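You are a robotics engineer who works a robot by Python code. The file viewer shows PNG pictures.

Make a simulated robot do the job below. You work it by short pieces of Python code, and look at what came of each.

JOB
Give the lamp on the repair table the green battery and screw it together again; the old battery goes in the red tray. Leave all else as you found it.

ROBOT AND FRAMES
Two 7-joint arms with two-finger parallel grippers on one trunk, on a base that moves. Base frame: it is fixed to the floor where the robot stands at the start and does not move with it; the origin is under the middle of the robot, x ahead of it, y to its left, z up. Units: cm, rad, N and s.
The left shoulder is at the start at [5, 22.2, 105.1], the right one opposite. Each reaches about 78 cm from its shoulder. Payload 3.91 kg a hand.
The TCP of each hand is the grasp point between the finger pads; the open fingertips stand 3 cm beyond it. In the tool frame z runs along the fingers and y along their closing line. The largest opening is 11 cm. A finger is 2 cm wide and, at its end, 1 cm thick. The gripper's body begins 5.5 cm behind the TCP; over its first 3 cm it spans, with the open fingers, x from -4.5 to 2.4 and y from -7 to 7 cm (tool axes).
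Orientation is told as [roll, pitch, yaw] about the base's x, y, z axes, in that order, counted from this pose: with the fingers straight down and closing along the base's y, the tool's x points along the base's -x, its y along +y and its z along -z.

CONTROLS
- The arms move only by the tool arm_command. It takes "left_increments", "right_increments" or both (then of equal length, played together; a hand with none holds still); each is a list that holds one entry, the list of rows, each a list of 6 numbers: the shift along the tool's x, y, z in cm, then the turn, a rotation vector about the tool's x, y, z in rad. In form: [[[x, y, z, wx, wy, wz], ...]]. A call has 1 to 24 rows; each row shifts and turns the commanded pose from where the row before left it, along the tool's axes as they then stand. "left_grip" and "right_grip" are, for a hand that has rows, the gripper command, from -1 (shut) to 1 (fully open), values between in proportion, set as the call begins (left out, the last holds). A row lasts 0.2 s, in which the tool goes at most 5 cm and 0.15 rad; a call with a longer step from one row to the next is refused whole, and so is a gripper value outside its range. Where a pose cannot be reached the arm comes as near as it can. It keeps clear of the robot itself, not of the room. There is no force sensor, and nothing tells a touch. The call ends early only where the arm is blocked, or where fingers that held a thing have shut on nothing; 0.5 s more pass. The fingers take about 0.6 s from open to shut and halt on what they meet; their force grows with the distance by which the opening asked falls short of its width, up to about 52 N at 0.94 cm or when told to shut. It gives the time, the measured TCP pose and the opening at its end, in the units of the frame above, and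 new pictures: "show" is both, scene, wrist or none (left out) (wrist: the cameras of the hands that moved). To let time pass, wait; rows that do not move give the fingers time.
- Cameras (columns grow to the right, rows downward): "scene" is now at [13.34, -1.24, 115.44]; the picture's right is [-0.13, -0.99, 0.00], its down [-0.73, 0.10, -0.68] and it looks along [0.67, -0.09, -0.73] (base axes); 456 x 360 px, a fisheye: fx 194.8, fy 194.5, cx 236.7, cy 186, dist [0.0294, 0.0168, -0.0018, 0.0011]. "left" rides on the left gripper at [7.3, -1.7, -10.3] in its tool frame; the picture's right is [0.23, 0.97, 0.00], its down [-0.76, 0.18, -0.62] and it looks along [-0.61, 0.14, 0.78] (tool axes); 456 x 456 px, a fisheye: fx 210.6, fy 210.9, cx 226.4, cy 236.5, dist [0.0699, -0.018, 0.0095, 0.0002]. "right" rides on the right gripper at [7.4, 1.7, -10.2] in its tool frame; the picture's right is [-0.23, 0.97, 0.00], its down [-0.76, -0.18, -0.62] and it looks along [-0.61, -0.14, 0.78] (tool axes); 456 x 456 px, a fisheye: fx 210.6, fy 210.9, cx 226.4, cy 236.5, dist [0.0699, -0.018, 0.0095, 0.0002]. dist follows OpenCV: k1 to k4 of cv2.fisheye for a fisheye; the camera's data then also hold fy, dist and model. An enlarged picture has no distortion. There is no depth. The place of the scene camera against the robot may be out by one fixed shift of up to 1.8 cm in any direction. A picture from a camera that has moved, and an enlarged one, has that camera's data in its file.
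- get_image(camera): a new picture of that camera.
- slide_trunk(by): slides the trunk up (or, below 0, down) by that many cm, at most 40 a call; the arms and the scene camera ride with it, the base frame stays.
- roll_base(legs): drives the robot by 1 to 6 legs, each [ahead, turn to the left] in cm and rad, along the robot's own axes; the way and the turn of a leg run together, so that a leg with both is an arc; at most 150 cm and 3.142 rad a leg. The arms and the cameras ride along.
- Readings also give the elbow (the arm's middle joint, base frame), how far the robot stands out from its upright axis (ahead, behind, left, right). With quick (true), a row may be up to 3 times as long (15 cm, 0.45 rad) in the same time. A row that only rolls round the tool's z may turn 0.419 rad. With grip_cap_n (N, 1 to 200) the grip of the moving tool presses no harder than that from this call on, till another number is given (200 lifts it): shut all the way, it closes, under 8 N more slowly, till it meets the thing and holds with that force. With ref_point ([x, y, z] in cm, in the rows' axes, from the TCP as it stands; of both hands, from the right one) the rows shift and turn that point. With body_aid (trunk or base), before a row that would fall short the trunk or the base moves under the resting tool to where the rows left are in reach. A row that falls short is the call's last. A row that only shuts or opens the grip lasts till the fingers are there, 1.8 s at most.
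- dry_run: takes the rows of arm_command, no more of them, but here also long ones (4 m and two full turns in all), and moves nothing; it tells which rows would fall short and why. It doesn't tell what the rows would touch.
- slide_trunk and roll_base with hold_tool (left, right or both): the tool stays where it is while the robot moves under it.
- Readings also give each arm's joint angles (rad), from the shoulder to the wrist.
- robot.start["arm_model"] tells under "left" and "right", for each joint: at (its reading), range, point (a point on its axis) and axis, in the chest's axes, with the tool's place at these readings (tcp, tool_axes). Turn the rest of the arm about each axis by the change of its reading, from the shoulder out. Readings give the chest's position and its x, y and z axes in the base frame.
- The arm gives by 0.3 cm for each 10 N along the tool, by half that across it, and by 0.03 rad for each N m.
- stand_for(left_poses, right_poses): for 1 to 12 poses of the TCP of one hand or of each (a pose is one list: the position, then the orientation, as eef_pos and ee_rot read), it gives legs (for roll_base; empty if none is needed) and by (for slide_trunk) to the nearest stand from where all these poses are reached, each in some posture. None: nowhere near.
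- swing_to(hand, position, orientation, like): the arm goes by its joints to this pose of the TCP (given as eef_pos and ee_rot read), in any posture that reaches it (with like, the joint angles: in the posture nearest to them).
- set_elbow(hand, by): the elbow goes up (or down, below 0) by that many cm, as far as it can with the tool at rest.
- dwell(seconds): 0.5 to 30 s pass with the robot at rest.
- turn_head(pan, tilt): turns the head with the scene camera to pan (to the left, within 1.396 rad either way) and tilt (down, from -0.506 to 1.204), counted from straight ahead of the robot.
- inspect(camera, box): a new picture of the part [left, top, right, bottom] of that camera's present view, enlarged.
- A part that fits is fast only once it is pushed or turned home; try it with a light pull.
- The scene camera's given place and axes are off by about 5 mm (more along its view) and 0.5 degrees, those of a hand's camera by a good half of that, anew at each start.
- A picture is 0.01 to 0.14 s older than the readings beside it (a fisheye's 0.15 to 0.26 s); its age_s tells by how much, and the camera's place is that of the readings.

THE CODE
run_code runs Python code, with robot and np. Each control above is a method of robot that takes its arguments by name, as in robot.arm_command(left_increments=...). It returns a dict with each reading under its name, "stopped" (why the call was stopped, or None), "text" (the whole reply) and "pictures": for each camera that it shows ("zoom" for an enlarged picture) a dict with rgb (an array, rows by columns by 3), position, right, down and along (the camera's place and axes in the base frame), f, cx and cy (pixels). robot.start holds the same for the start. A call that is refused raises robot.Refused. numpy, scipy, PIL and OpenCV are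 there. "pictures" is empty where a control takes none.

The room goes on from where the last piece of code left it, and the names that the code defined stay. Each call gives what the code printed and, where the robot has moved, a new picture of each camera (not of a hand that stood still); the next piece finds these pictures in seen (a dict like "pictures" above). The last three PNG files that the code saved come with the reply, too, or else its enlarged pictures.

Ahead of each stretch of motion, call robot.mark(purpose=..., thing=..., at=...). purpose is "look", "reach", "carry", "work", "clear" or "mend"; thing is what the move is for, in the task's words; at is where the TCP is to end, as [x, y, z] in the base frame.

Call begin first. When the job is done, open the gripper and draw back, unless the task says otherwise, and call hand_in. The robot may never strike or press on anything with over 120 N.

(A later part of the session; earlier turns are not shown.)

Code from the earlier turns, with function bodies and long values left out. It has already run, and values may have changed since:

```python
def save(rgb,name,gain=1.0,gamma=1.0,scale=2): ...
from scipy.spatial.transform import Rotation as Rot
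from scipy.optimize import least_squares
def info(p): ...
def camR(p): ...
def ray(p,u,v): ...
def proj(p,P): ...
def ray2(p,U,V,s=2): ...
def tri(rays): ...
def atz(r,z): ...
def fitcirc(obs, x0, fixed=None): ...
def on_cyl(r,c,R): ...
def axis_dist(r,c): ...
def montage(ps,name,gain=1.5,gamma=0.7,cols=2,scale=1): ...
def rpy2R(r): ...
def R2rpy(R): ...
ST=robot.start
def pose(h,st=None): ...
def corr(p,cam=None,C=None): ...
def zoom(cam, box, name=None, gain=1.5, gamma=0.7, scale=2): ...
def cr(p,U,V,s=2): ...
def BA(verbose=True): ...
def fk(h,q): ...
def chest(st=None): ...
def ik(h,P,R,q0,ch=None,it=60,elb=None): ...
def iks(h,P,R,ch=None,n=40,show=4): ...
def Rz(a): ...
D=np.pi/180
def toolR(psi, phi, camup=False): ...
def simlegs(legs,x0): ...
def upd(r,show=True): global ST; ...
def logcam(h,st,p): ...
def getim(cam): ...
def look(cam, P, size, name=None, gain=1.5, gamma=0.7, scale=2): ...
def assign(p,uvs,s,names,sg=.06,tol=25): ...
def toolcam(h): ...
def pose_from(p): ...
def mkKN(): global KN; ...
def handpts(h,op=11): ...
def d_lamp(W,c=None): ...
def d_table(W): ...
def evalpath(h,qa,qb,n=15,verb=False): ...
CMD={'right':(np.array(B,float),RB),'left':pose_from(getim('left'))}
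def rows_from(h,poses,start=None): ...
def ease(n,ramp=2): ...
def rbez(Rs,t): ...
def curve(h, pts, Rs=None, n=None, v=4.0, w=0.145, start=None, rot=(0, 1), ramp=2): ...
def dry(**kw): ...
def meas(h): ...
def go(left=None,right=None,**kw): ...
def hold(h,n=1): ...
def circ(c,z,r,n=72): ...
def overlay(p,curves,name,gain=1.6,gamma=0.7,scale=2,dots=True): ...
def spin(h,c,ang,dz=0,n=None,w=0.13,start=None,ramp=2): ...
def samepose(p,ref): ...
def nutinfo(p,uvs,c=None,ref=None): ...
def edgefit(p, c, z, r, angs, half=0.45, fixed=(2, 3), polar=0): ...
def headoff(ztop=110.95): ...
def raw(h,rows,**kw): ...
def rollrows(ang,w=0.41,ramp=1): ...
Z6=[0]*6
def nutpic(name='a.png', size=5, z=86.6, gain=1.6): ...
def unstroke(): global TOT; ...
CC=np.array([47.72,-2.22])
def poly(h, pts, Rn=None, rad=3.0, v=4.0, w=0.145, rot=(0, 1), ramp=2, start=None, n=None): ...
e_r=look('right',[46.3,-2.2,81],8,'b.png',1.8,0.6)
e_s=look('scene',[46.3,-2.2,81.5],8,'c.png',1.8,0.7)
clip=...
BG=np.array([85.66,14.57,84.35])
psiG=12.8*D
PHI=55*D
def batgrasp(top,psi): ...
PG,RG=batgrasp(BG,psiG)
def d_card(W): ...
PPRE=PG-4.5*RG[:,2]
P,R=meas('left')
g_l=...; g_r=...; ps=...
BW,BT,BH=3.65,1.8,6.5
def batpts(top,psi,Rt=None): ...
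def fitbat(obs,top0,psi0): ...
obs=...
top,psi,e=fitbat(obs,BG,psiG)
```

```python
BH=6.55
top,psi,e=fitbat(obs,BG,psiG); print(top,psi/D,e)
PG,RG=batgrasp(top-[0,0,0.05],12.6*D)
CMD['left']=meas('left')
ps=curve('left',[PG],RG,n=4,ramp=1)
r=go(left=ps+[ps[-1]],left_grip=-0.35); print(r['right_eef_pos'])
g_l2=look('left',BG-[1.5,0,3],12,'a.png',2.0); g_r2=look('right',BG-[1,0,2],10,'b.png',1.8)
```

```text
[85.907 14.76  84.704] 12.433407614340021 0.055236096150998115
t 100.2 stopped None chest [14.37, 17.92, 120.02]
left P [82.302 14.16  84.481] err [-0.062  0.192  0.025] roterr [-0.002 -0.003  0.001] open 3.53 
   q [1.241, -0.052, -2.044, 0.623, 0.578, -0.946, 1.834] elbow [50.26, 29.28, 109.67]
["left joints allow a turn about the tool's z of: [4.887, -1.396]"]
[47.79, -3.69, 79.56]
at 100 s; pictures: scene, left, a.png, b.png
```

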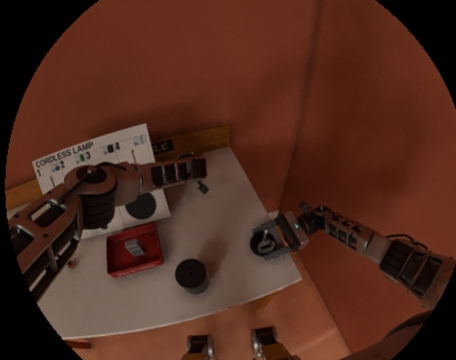

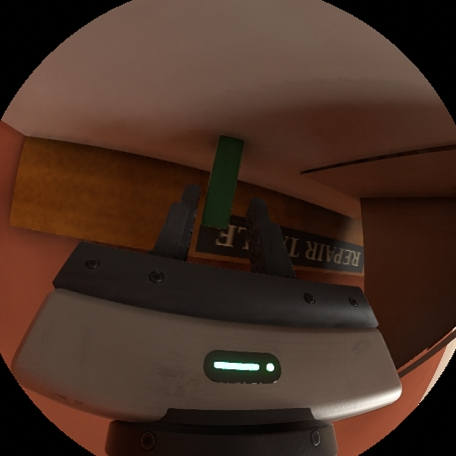

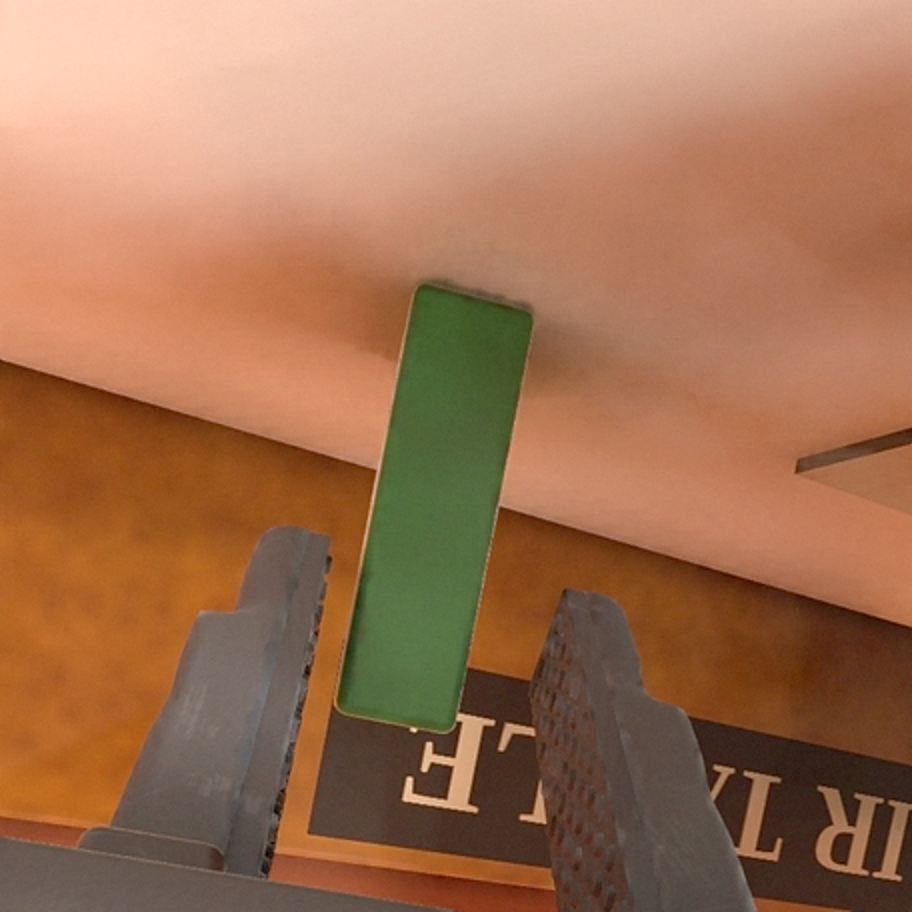

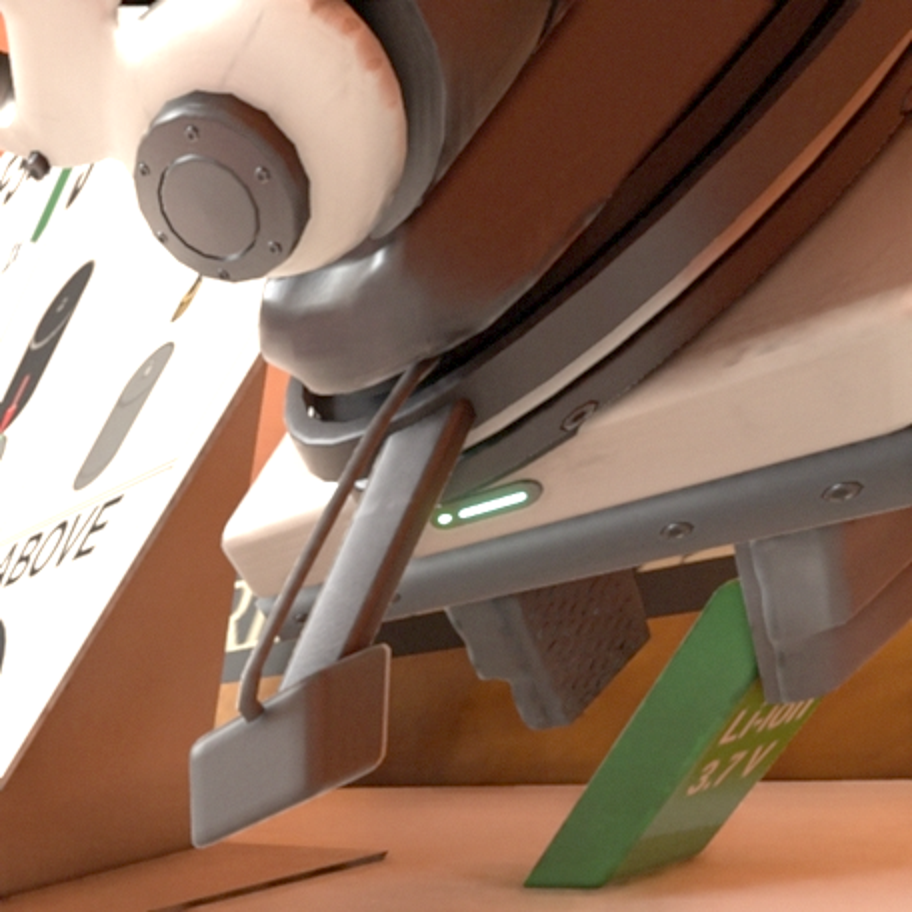

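```python
obs2=[(g_l2,(-1,-1,1),(415,280)),(g_l2,(-1,1,1),(536,311)),(g_l2,(-1,-1,0),(332,711)),(g_l2,(-1,1,0),(453,736))]
P,R=meas('left'); u=np.array([np.cos(12.6*D),np.sin(12.6*D),0]); vv=np.array([-u[1],u[0],0]); tip=P+R@[-1,0,3]
for BH,BT in ((6.4,1.8),(6.5,1.8),(6.6,1.8),(6.7,1.8)):
    t1,p1,e1=fitbat(obs,BG,psiG); t2,p2,e2=fitbat(obs2,BG,psiG)
    print(BH,t1,round(e1,3),t2,round(p2/D,1),round(e2,3),'tip u,v,z',(tip-t2)@u,(tip-t2)@vv,(tip-t2)[2])
# right camera: shift that puts the finger corners on their rays, then battery corners triangulated
ho=ST['left_opening']/2+.03; sh=[]
for t_,uv in [([-1,ho,3],(650,634)),([1,ho,3],(569,725)),([1,-ho,3],(766,699))]:
    o,d=cr(g_r2,*uv); e=P+R@t_-o; sh.append(e-(e@d)*d)
print(np.array(sh)); sh=np.mean(sh,0)
for a,b in [((415,280),(600,888)),((536,311),(522,886)),((453,736),(724,580))]:
    o,d=cr(g_r2,*b); X,e=tri([cr(g_l2,*a),(o+sh,d)]); print(X,e,(tip-X)@u,(tip-X)@vv)
BH=6.5
```

```text
6.4 [85.551 14.646 84.744] 0.037 [85.602 14.625 84.699] 14.6 0.024 tip u,v,z -0.2883161659485532 0.2668451416035344 -1.11108537512564
6.5 [85.788 14.722 84.717] 0.049 [85.793 14.694 84.704] 14.9 0.036 tip u,v,z -0.490413118374257 0.2412904281318057 -1.116664082540595
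6.6 [86.026 14.798 84.69 ] 0.061 [85.985 14.761 84.71 ] 15.1 0.049 tip u,v,z -0.6924817843121732 0.21771923889407016 -1.1222574694969438
6.7 [86.264 14.874 84.663] 0.074 [86.178 14.826 84.715] 15.3 0.061 tip u,v,z -0.8945446410387007 0.19555543139868148 -1.1278602076493485
[[ 0.172 -0.211 -0.066]
 [ 0.134 -0.161 -0.031]
 [ 0.078 -0.129 -0.115]]
[84.786 13.478 77.897] [0.07, 0.07] 0.7576968765247954 1.207962367029605
[84.579 15.432 77.82 ] [0.03, 0.03] 0.5335916691237775 -0.743743720407104
[84.339 15.315 84.603] [0.11, 0.11] 0.7930735896830264 -0.6821924657963593
at 100 s; pictures: none, as the robot has not moved
```

```python
BW,BT,BH=3.7,1.85,6.55
r=raw('left',[[0,-0.23,0,0,0,0],Z6,Z6,Z6],left_grip=-1,grip_cap_n=45)
g_l3=look('left',BG-[1.5,0,3],12,'a.png',2.0); g_r3=look('right',BG-[1,0,2],10,'b.png',1.8)
P,R=meas('left'); CMD['left']=(P,R)
HT=np.array([46.1,-2.22,85.24])
PI_,RI=batgrasp(HT,-90*D); print(PI_)
ps=poly('left',[P+[-1,-.2,5],[62,3,95.5],PI_+[0,1.0,11],PI_+[0,0,9.5]],RI,rad=[(4,6),(12,8),(7,1.7)],rot=(0.25,0.97),v=4)
for p_,R_ in ps:
    W=p_+handpts('left',1.8)@R_.T; print(p_,round(d_card(W),1),round(d_table(W),1))
d=dry(left=ps+[(PI_,RI)])
```

```text
t 101.5 stopped None chest [14.36, 17.91, 120.03]
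left P [82.473 13.966 84.337] [82.48, 13.98, 84.42] toolz [ 0.803  0.177 -0.569] yaw 13.0 open 1.83 
   q [1.232, -0.068, -2.042, 0.595, 0.576, -0.935, 1.829] elbow [50.26, 29.02, 109.44]
["left joints allow a turn about the tool's z of: [4.887, -1.222]"]
[46.1    1.411 85.042]
[82.315 13.935 85.125] 0.9 3.0
[81.875 13.797 86.661] 1.1 4.6
[80.58  13.194 88.583] 1.7 6.5
[78.806 12.272 89.919] 3.3 7.8
[76.834 11.201 90.797] 5.5 8.7
[74.801 10.078 91.448] 7.3 9.4
[72.767  8.953 92.092] 8.8 10.0
[70.722  7.842 92.728] 10.3 10.6
[68.634  6.795 93.331] 11.5 11.2
[66.497  5.826 93.891] 12.7 11.8
[64.31   4.947 94.402] 13.9 12.3
[62.069  4.178 94.854] 15.1 12.8
[59.775  3.539 95.236] 16.4 13.2
[57.43   3.057 95.532] 17.7 13.5
[55.044  2.765 95.725] 19.0 13.7
[52.636  2.652 95.817] 20.3 13.8
[50.229  2.513 95.825] 21.8 13.8
[47.843  2.239 95.627] 22.9 13.6
[46.388  1.822 95.133] 23.7 13.1
[46.1    1.411 94.542] 23.8 12.5
every row is in reach
at 101 s; pictures: scene, left, a.png, b.png
```

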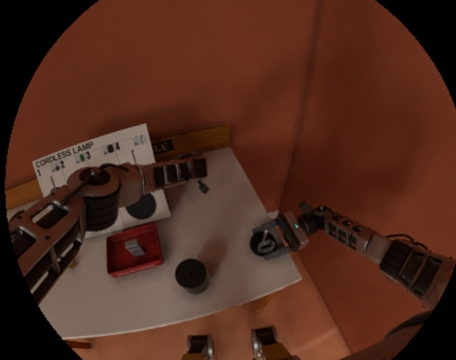

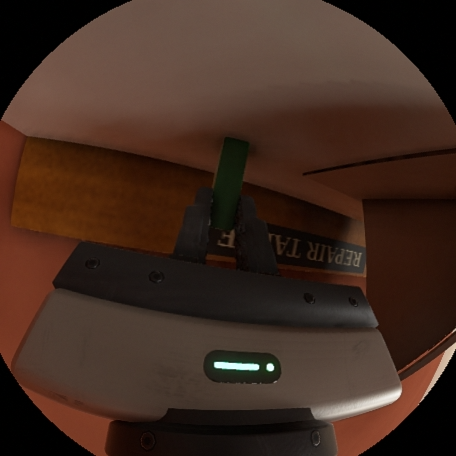

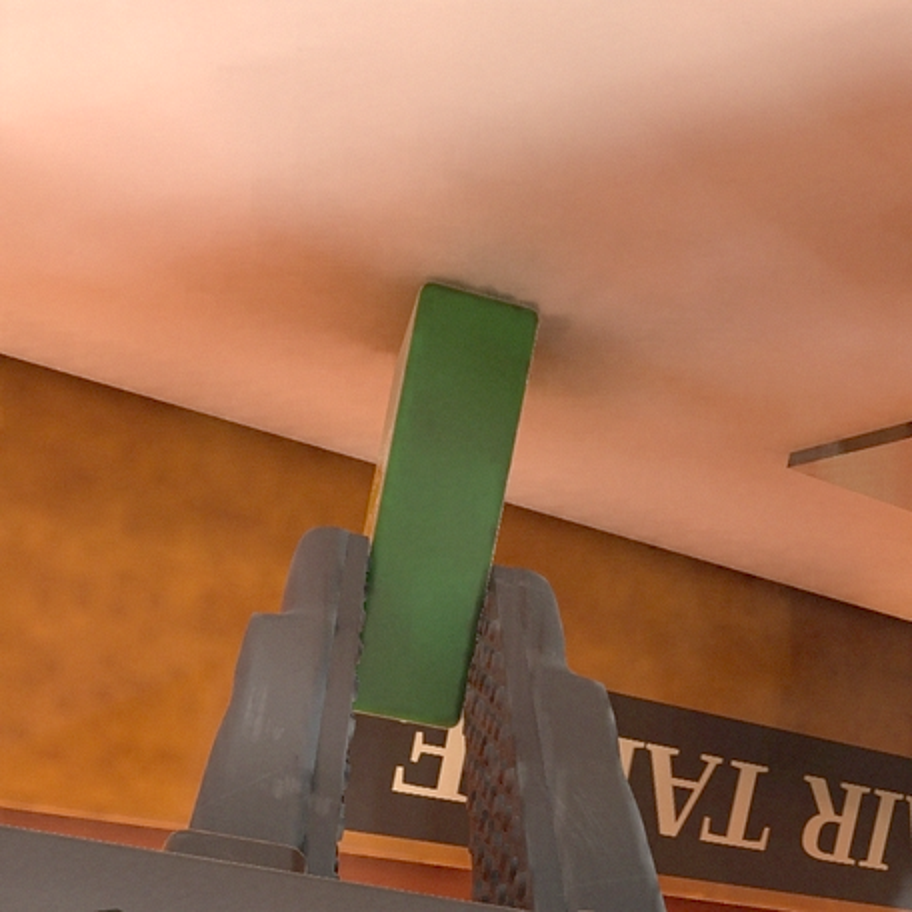

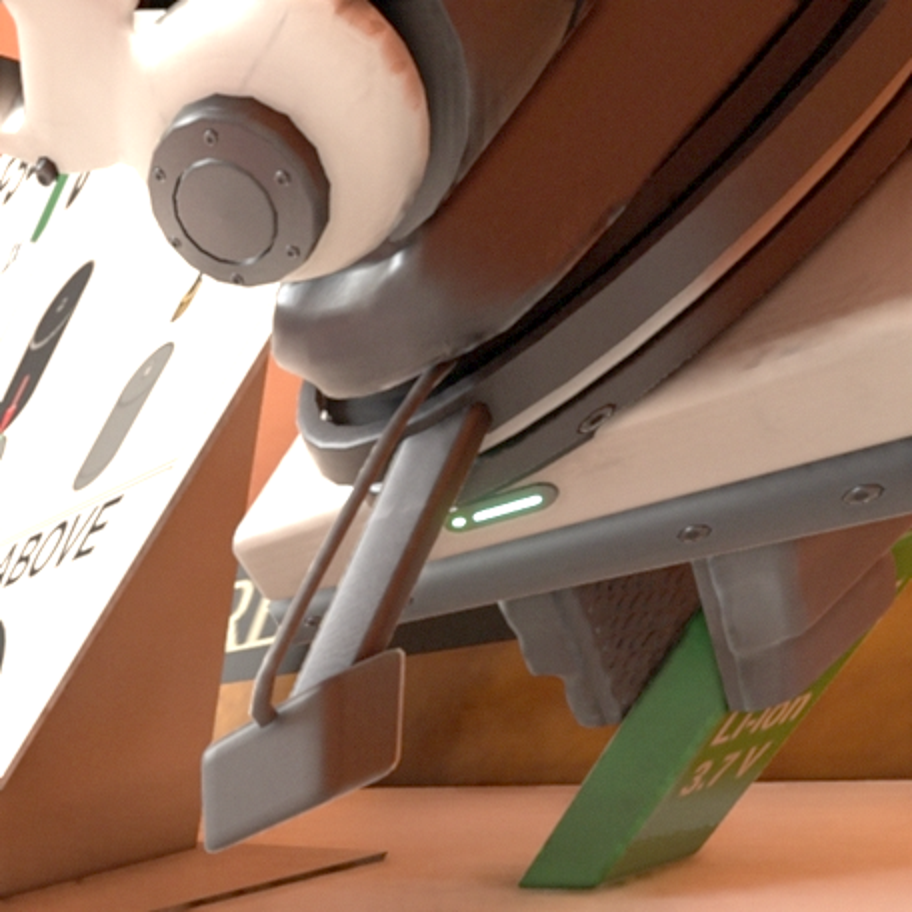

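```python
robot.mark(purpose='carry',thing='green battery',at=[float(v) for v in PI_])
r=go(left=ps+[ps[-1]]*2); print(r['right_eef_pos'])
i_s=look('scene',HT+[0,0,2],17,'a.png',1.8); i_r=look('right',HT+[0,0,3],14,'b.png',1.6); i_l=look('left',HT+[0,0,4],18,'c.png',1.8)
```

```text
t 105.9 stopped None chest [14.39, 17.93, 120.01]
left P [45.904  1.334 94.529] err [-0.196 -0.077 -0.013] roterr [ 0.     0.003 -0.003] open 1.83 
   q [1.665, 0.302, -2.204, 2.033, 0.0, -0.33, 1.592] elbow [53.56, 39.7, 121.39]
["left joints allow a turn about the tool's z of: [5.585, -3.491]"]
[47.8, -3.69, 79.56]
at 106 s; pictures: scene, left, a.png, b.png, c.png
```

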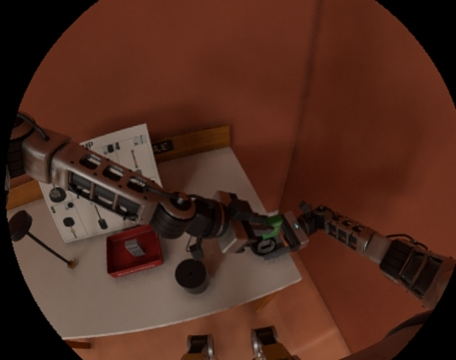

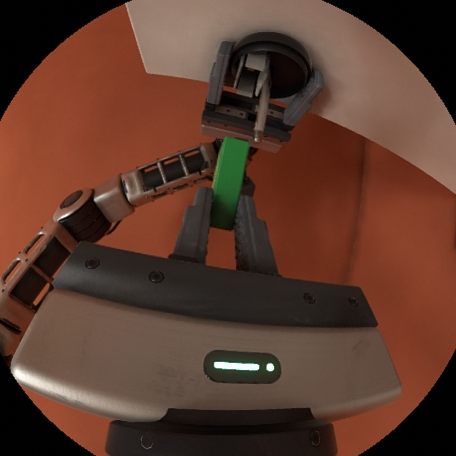

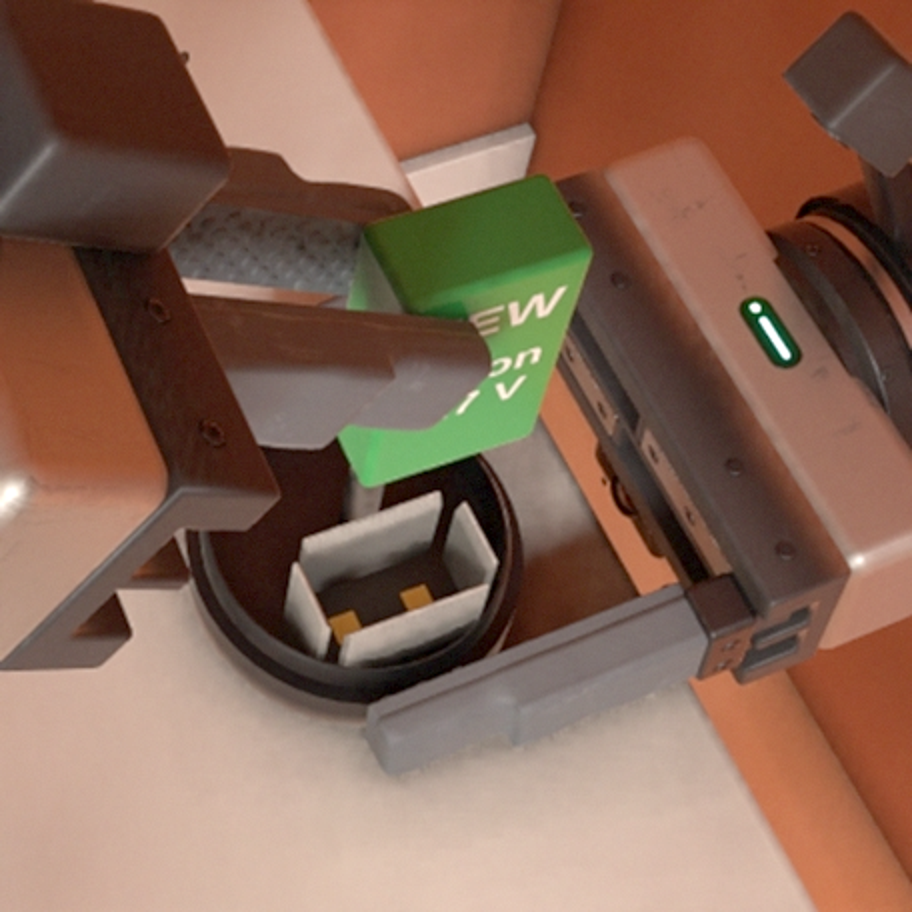

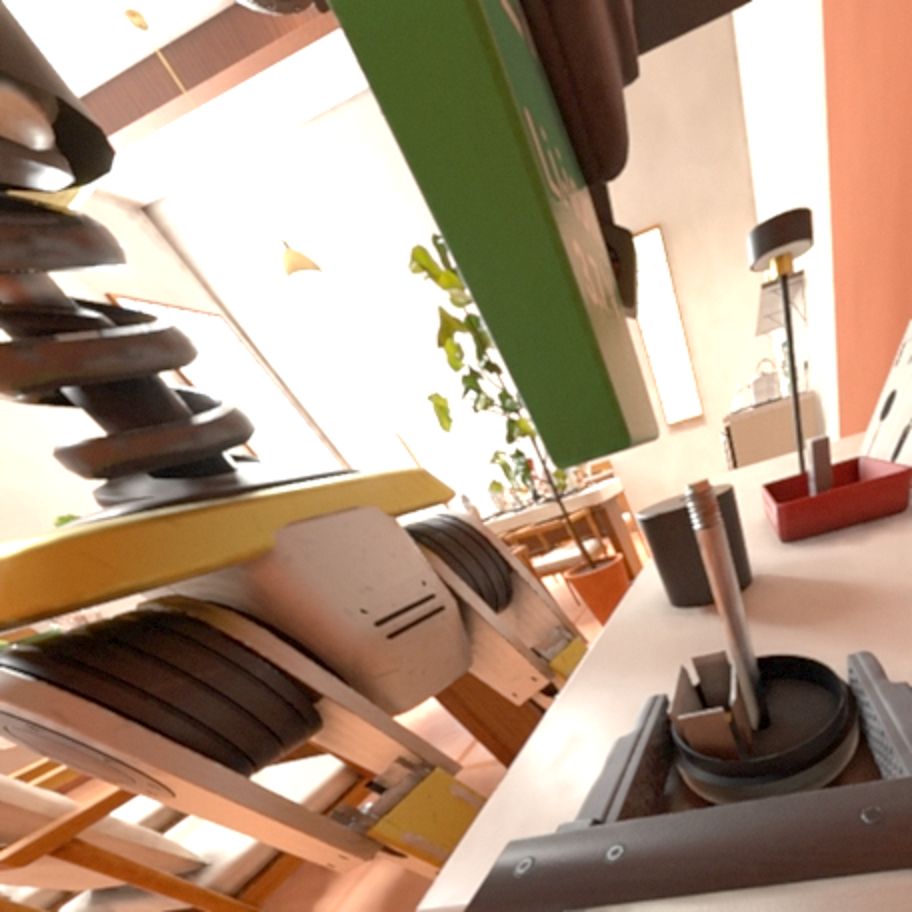

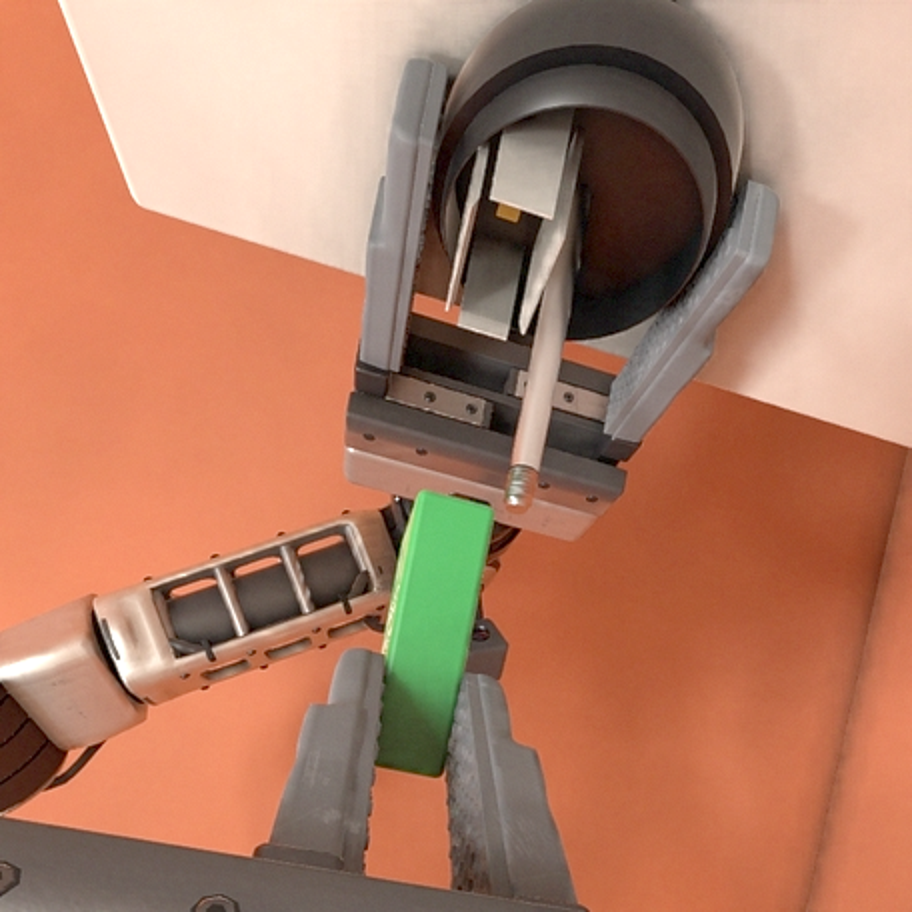

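```python
def fitbat6(obs,top0,psi0):
    def f(v):
        B_=batpts(v[:3],0,Rot.from_rotvec(v[3:]).as_matrix()@Rz(psi0)); r=[]
        for p,k,uv in obs:
            o,d=cr(p,*uv); e=B_[k]-o; r.append(e-(e@d)*d)
        return np.concatenate(r)
    s_=least_squares(f,[*top0,0,0,0]); Rb=Rot.from_rotvec(s_.x[3:]).as_matrix()
    print('top',s_.x[:3],'bottom',s_.x[:3]+Rb@[0,0,-BH],'rot deg',s_.x[3:]/D,'res',round(np.abs(s_.fun).max(),3)); return s_.x
o1=[(i_s,(1,1,0),(544,172)),(i_s,(1,-1,0),(594,250)),(i_s,(-1,1,0),(361,229)),(i_s,(-1,-1,0),(408,311)),(i_s,(1,-1,1),(528,437)),(i_s,(-1,-1,1),(364,490)),(i_r,(1,-1,1),(558,470)),(i_r,(1,1,1),(633,448)),(i_r,(-1,1,1),(660,437))]
o2=[(i_l,(-1,-1,1),(420,489)),(i_l,(-1,1,1),(494,503)),(i_l,(-1,-1,0),(373,765)),(i_l,(-1,1,0),(442,778))]
v1=fitbat6(o1,HT+[0,0,9.5],-90*D); v2=fitbat6(o1+o2,HT+[0,0,9.5],-90*D); print(fitbat(o2,HT+[0,0,9.5],-90*D))
cs=np.array([atz(cr(i_s,*q),81.27) for q in [(331,630),(296,561),(499,562),(464,500)]]); cl_=np.array([atz(cr(i_l,*q),81.27) for q in [(490,199),(553,219),(458,324),(507,338)]])
print('clip scene',cs.mean(0),'left',cl_.mean(0),'post',atz(cr(i_l,516,508),86.95))
o,d=cr(i_s,467,319); print('tip',o+d*(v1[0]-.92-o[0])/d[0]); P,R=meas('left'); print(P+R@[-1,-.92,3])
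```

```text
top [45.802 -2.049 94.459] bottom [45.792 -1.914 87.91 ] rot deg [1.187 0.083 0.829] res 0.094
top [45.848 -2.062 94.602] bottom [45.808 -1.892 88.054] rot deg [ 1.477  0.362 -0.965] res 0.294
(array([46.484, -2.247, 94.764]), np.float64(-1.3060135894337648), np.float64(0.12585331699295044))
clip scene [45.963 -2.267 81.27 ] left [46.19  -2.786 81.27 ] post [47.915 -3.024 86.95 ]
tip [44.882 -1.514 93.528]
[44.971 -1.693 93.629]
at 106 s; pictures: none, as the robot has not moved
```

```python
def about(pose_,c,rv,dp):
    Q=Rot.from_rotvec(rv).as_matrix(); return c+Q@(pose_[0]-c)+dp,Q@pose_[1]
CMD['left']=meas('left')
bot=np.array([45.79,-1.91,87.95])
Pn,Rn=about(CMD['left'],bot,np.array([-0.7,-0.1,0.2])*D,np.array([45.96,-2.24,82.0])-bot)
ps=curve('left',[Pn],Rn,n=5)
r=go(left=ps+[ps[-1]]*2)
i_s=look('scene',HT+[0,0,-1],12,'a.png',1.8); i_r=look('right',HT+[0,0,-1],10,'b.png',1.6); i_l=look('left',HT+[0,0,-2],11,'c.png',1.8)
```

```text
t 107.4 stopped None chest [14.38, 17.91, 120.01]
left P [46.13   1.126 88.691] err [0.078 0.042 0.152] roterr [ 0.003  0.003 -0.001] open 1.83 
   q [1.445, 0.307, -2.18, 1.897, -0.115, -0.309, 1.529] elbow [53.39, 39.66, 115.2]
["left joints allow a turn about the tool's z of: [5.585, -3.665]"]
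at 107 s; pictures: scene, left, a.png, b.png, c.png
```

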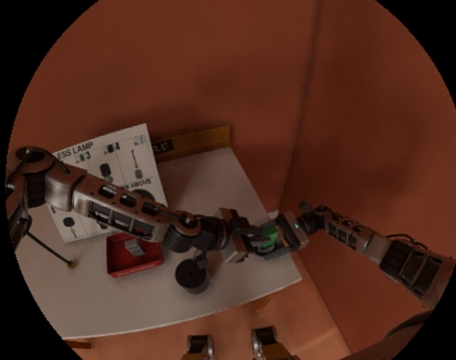

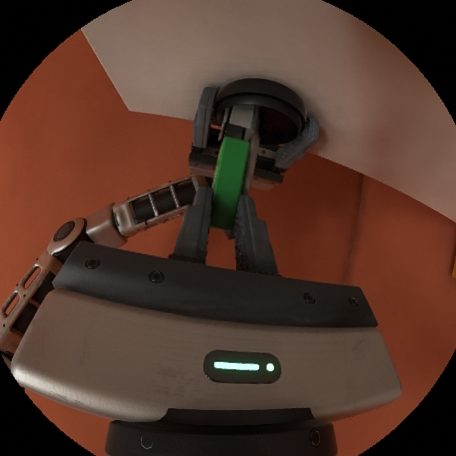

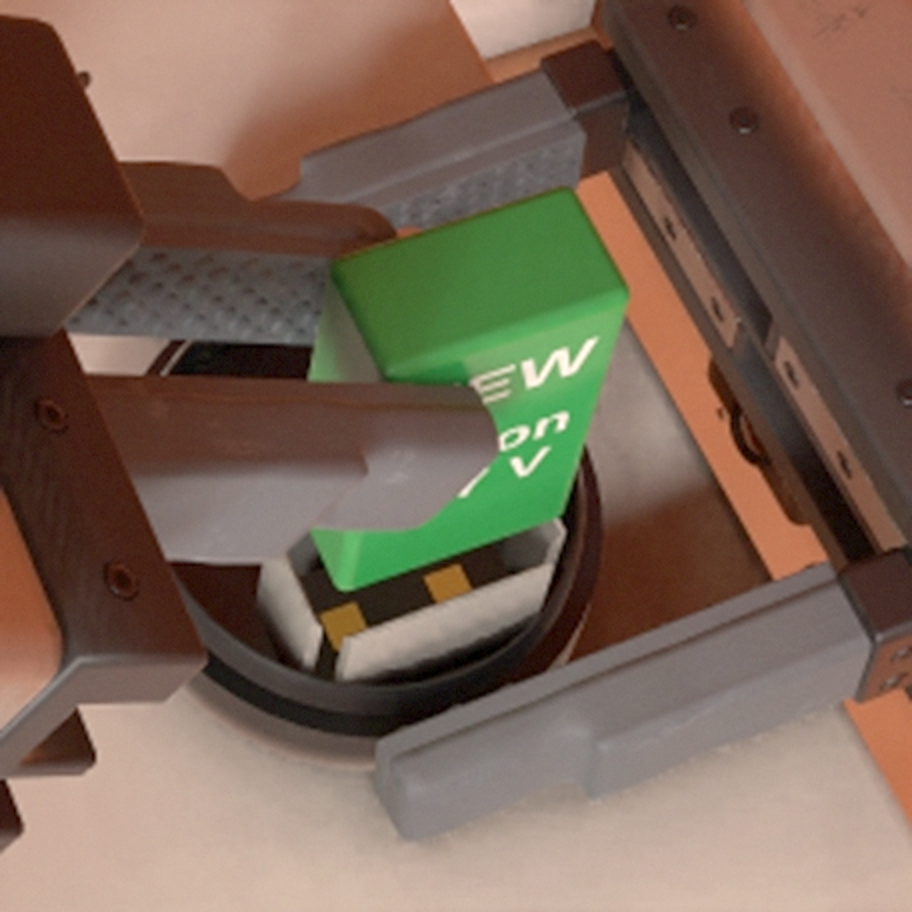

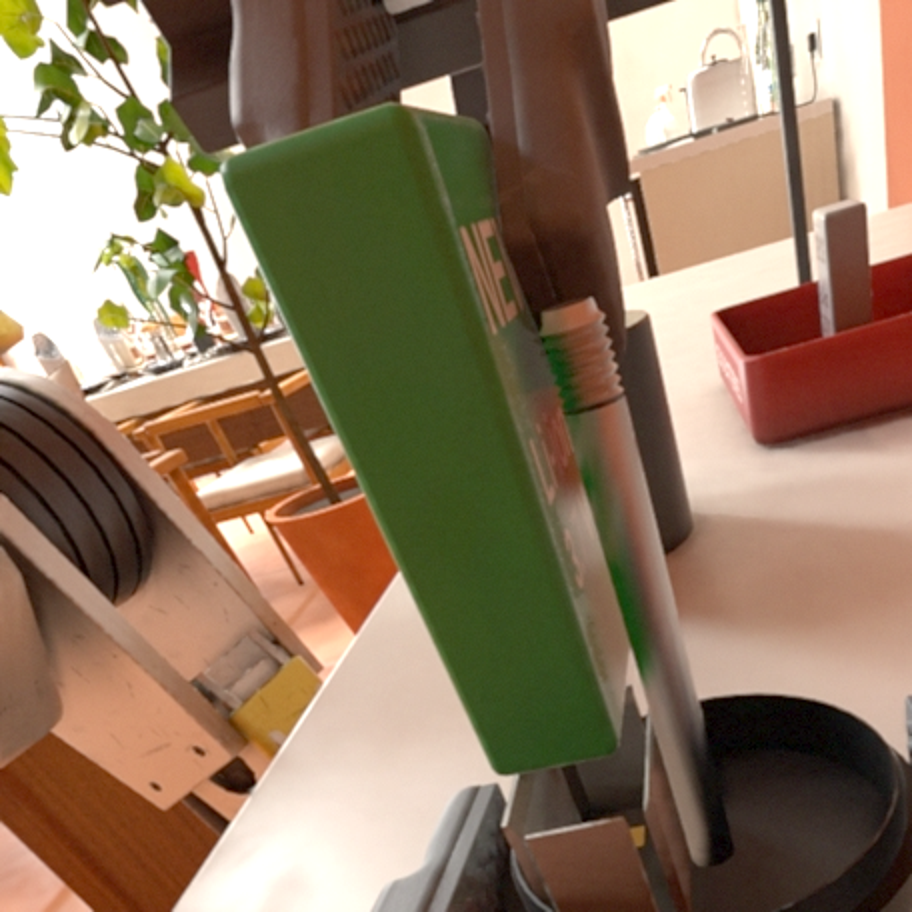

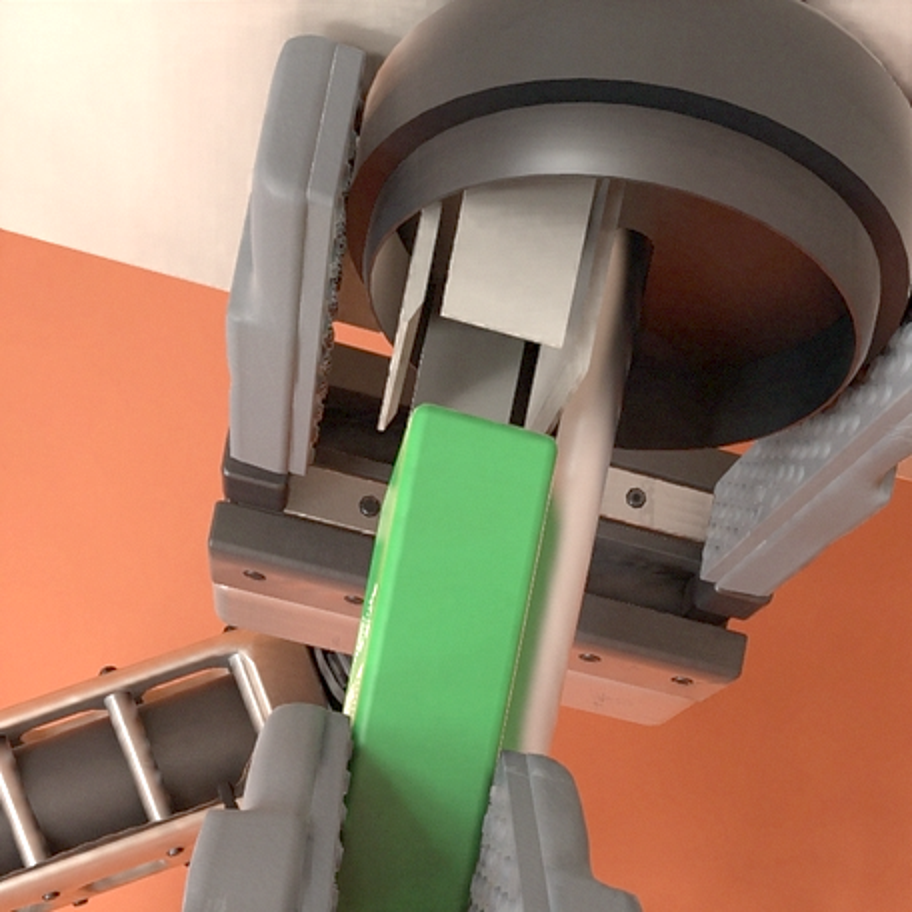

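```python
o1=[(i_s,(1,1,0),(570,182)),(i_s,(1,-1,0),(631,293)),(i_s,(-1,1,0),(329,264)),(i_s,(-1,-1,0),(387,376)),(i_s,(1,-1,1),(565,513)),(i_s,(-1,-1,1),(338,594)),
(i_r,(1,-1,1),(497,777)),(i_r,(1,1,1),(617,757)),(i_r,(1,-1,0),(216,163)),(i_r,(1,1,0),(405,97))]
v1=fitbat6(o1,HT+[0,0,3.5],-90*D)
print('clip',tri([cr(i_r,524,836),cr(i_s,569,529)]),atz(cr(i_r,624,818),81.28),atz(cr(i_s,323,628),81.27))
o,d=cr(i_s,466,385); print('tip',o+d*(v1[0]-.92-o[0])/d[0])
def aty(r,y):
    o,d=r; return o+d*(y-o[1])/d[1]
print([aty(cr(i_l,*q),-0.3) for q in [(441,316),(563,348)]],[aty(cr(i_l,*q),-0.5) for q in [(417,400),(558,436)]])
```

```text
top [46.084 -2.254 88.702] bottom [46.066 -2.256 82.152] rot deg [-0.022  0.157  0.201] res 0.073
clip (array([45.269, -4.359, 81.334]), [0.02, 0.02]) [46.781 -4.303 81.28 ] [45.11  -0.282 81.27 ]
tip [45.164 -1.742 87.671]
[array([45.356, -0.3  , 81.586]), array([46.873, -0.3  , 81.562])] [array([45.276, -0.5  , 82.517]), array([47.059, -0.5  , 82.498])]
at 107 s; pictures: none, as the robot has not moved
```

```python
P,R=meas('left')
def wrows(R,ds): return [list(R.T@np.array(d,float))+[0,0,0] for d in ds]
robot.mark(purpose='work',thing='green battery',at=[46.1,1.1,85.1])
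r=raw('left',wrows(R,[[-.06,0.02,-.5],[0,0,-.6],[0,0,-.6],[0,0,-.6],[0,0,-.6],[0,0,-.5],[0,0,-.4]])+[Z6,Z6]); print(r['right_eef_pos'])
j_s=look('scene',[*CC,82],12,'a.png',1.8); j_r=look('right',[*CC,82.5],12,'b.png',1.7,0.6); j_l=look('left',HT+[0,0,-3],11,'c.png',1.8)
```

```text
t 109.4 stopped None chest [14.29, 17.74, 120.16]
left P [46.003  1.03  85.604] [46.19, 1.15, 85.58] toolz [-0.003 -0.788 -0.615] yaw -89.6 open 1.83 
   q [1.414, 0.253, -2.22, 1.824, -0.084, -0.305, 1.511] elbow [53.21, 38.19, 114.02]
["left joints allow a turn about the tool's z of: [5.411, -3.665]"]
[47.8, -3.67, 79.56]
at 109 s; pictures: scene, left, a.png, b.png, c.png
```

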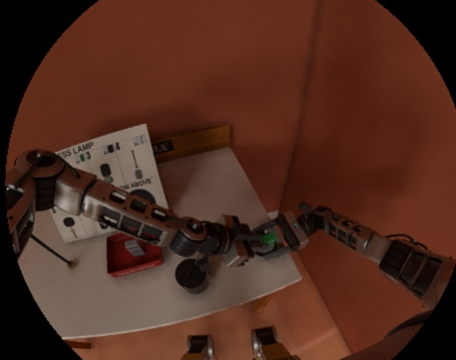

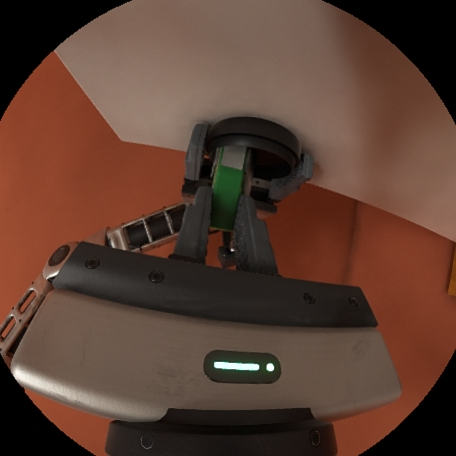

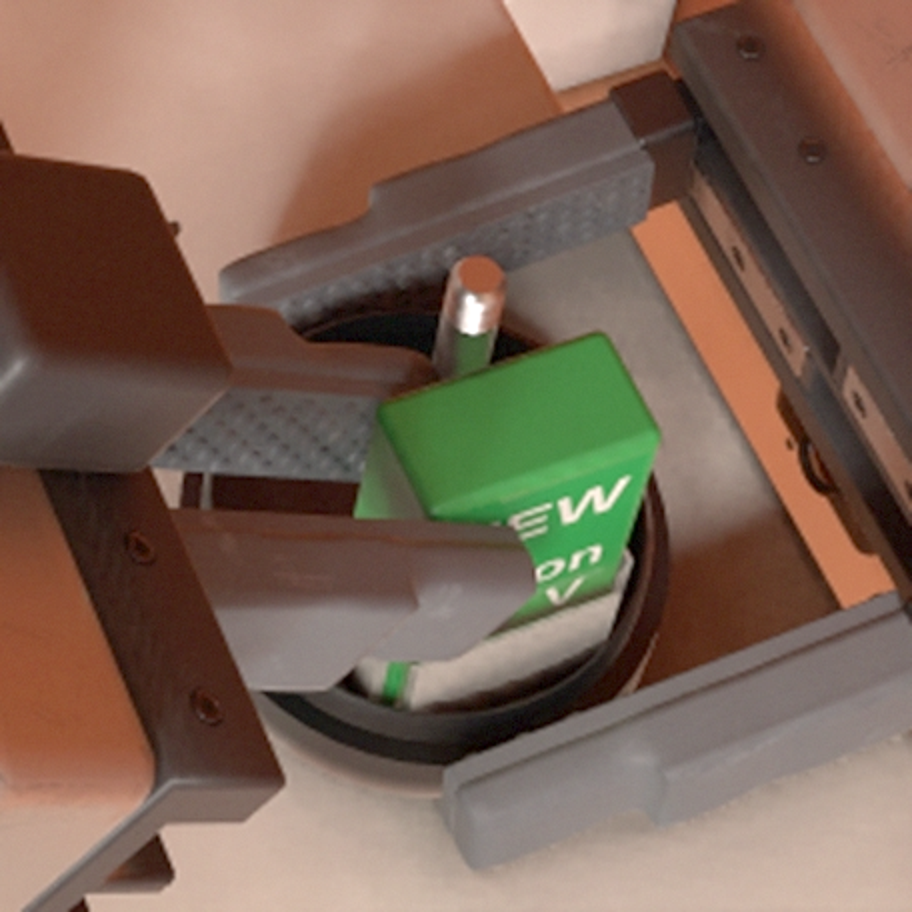

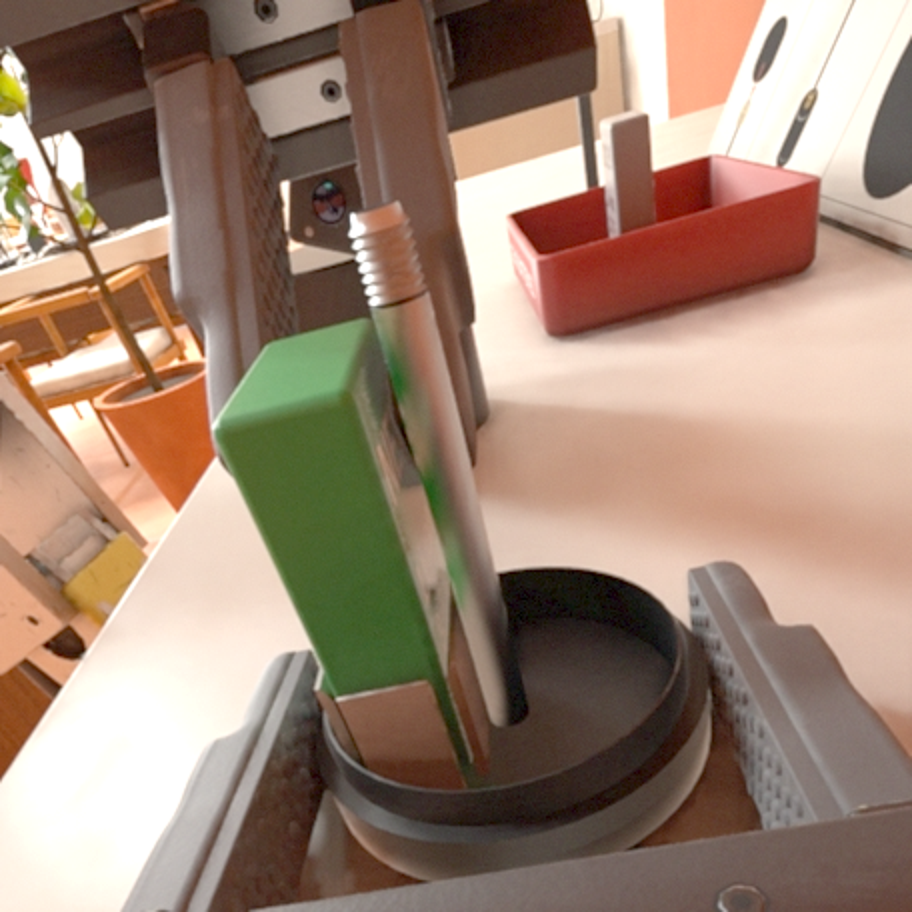

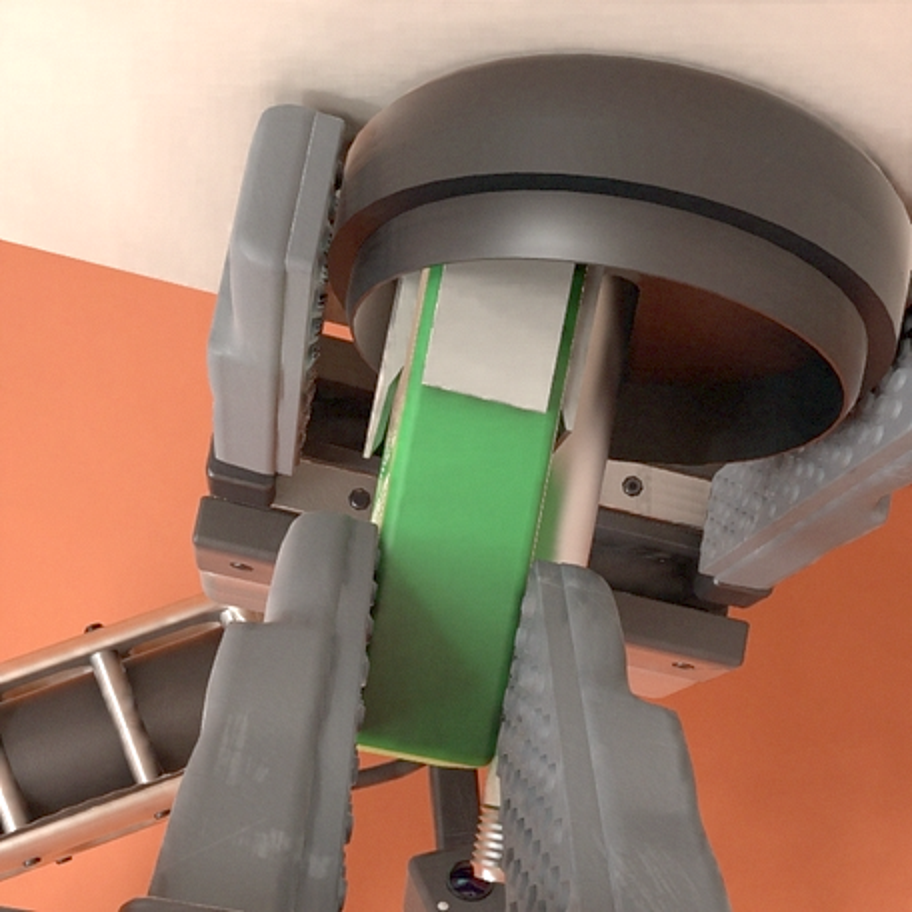

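```python
PCMD=(P+np.array([-.06,0.02,-3.8]),R)
Pm,Rm=meas('left'); print('housing',Pm+Rm@[10,-1.7,-11.7],Pm+Rm@[7.3,-1.7,-10.3])
look('scene',[44,16.5,84],14,'a.png',2.0,0.6)
o1=[(j_s,(1,1,0),(605,329)),(j_s,(1,-1,0),(664,436)),(j_s,(-1,1,0),(377,407)),(j_s,(-1,-1,0),(432,514)),(j_r,(1,-1,0),(210,427)),(j_r,(1,1,0),(354,389)),(j_r,(-1,-1,0),(267,343))]
print(fitbat(o1,HT,-90*D))
```

```text
housing [44.3   16.406 84.928] [44.307 13.641 86.195]
(array([46.087, -2.255, 85.497]), np.float64(-1.5633652759136873), np.float64(0.07576743187810209))
at 109 s; pictures: a.png
```

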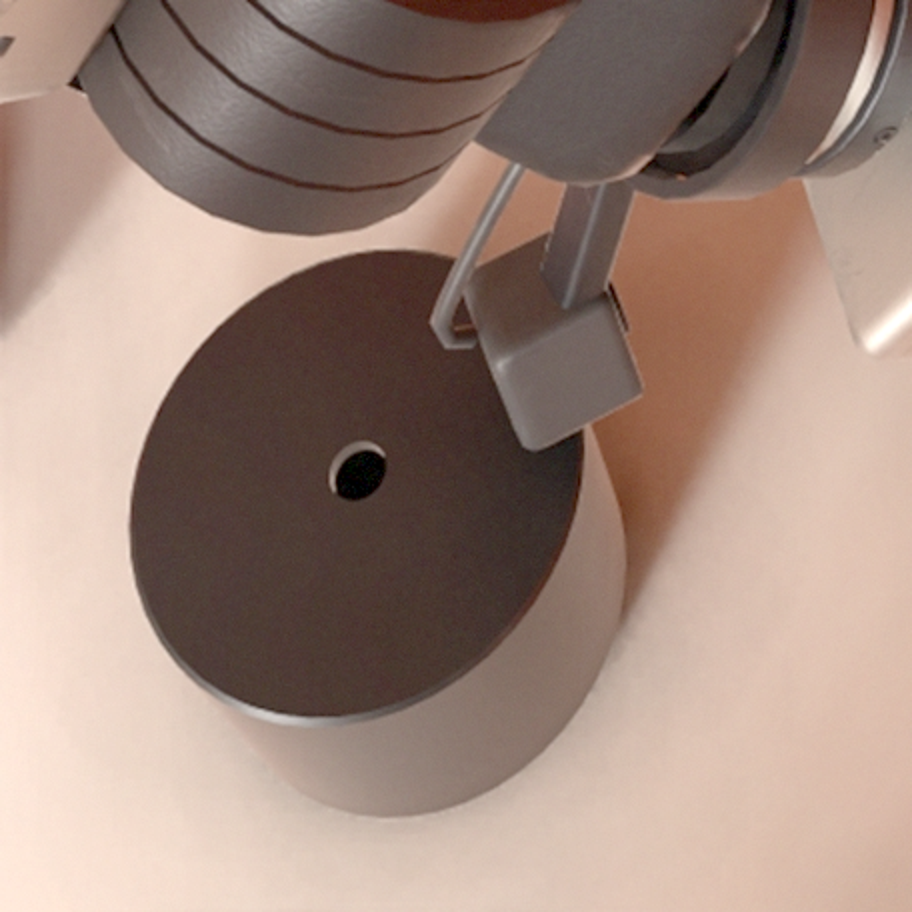

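```python
tip=Pm+Rm@[-1,0,3]; print(tip)
R2=toolR(-90*D,28*D); tip2=np.array([46.08,tip[1]+0.08,83.9]); P2=tip2-R2@[-1,0,3]
CMD['left']=PCMD
ps=[(Pm+[0,0,0.1],Rm)]
for s_ in ease(4,1):
    Rr_=rbez([Rm,R2],s_); ps.append((tip+(tip2-tip)*s_-Rr_@[-1,0,3],Rr_))
robot.mark(purpose='mend',thing='green battery',at=[float(v) for v in P2])
r=go(left=ps+[ps[-1]],left_grip=-0.42); print(r['right_eef_pos'],r['left_eef_pos'])
j_s=look('scene',[*CC,82],12,'a.png',1.8); j_r=look('right',[*CC,82.5],12,'b.png',1.7,0.6); j_l=look('left',HT+[0,0,-3],11,'c.png',1.8)
```

```text
[45.998 -1.95  84.547]
t 111.0 stopped None chest [14.4, 17.82, 120.12]
left P [46.087  0.413 86.144] err [ 0.007 -0.009  0.064] roterr [-0.004  0.005 -0.001] open 3.21 
   q [1.904, -0.281, -2.55, 1.752, 0.508, -0.136, 1.66] elbow [48.72, 23.83, 127.62]
["left joints allow a turn about the tool's z of: [4.712, -3.316]"]
[47.89, -3.71, 79.47] [46.08, 0.48, 86.06]
at 111 s; pictures: scene, left, a.png, b.png, c.png
```

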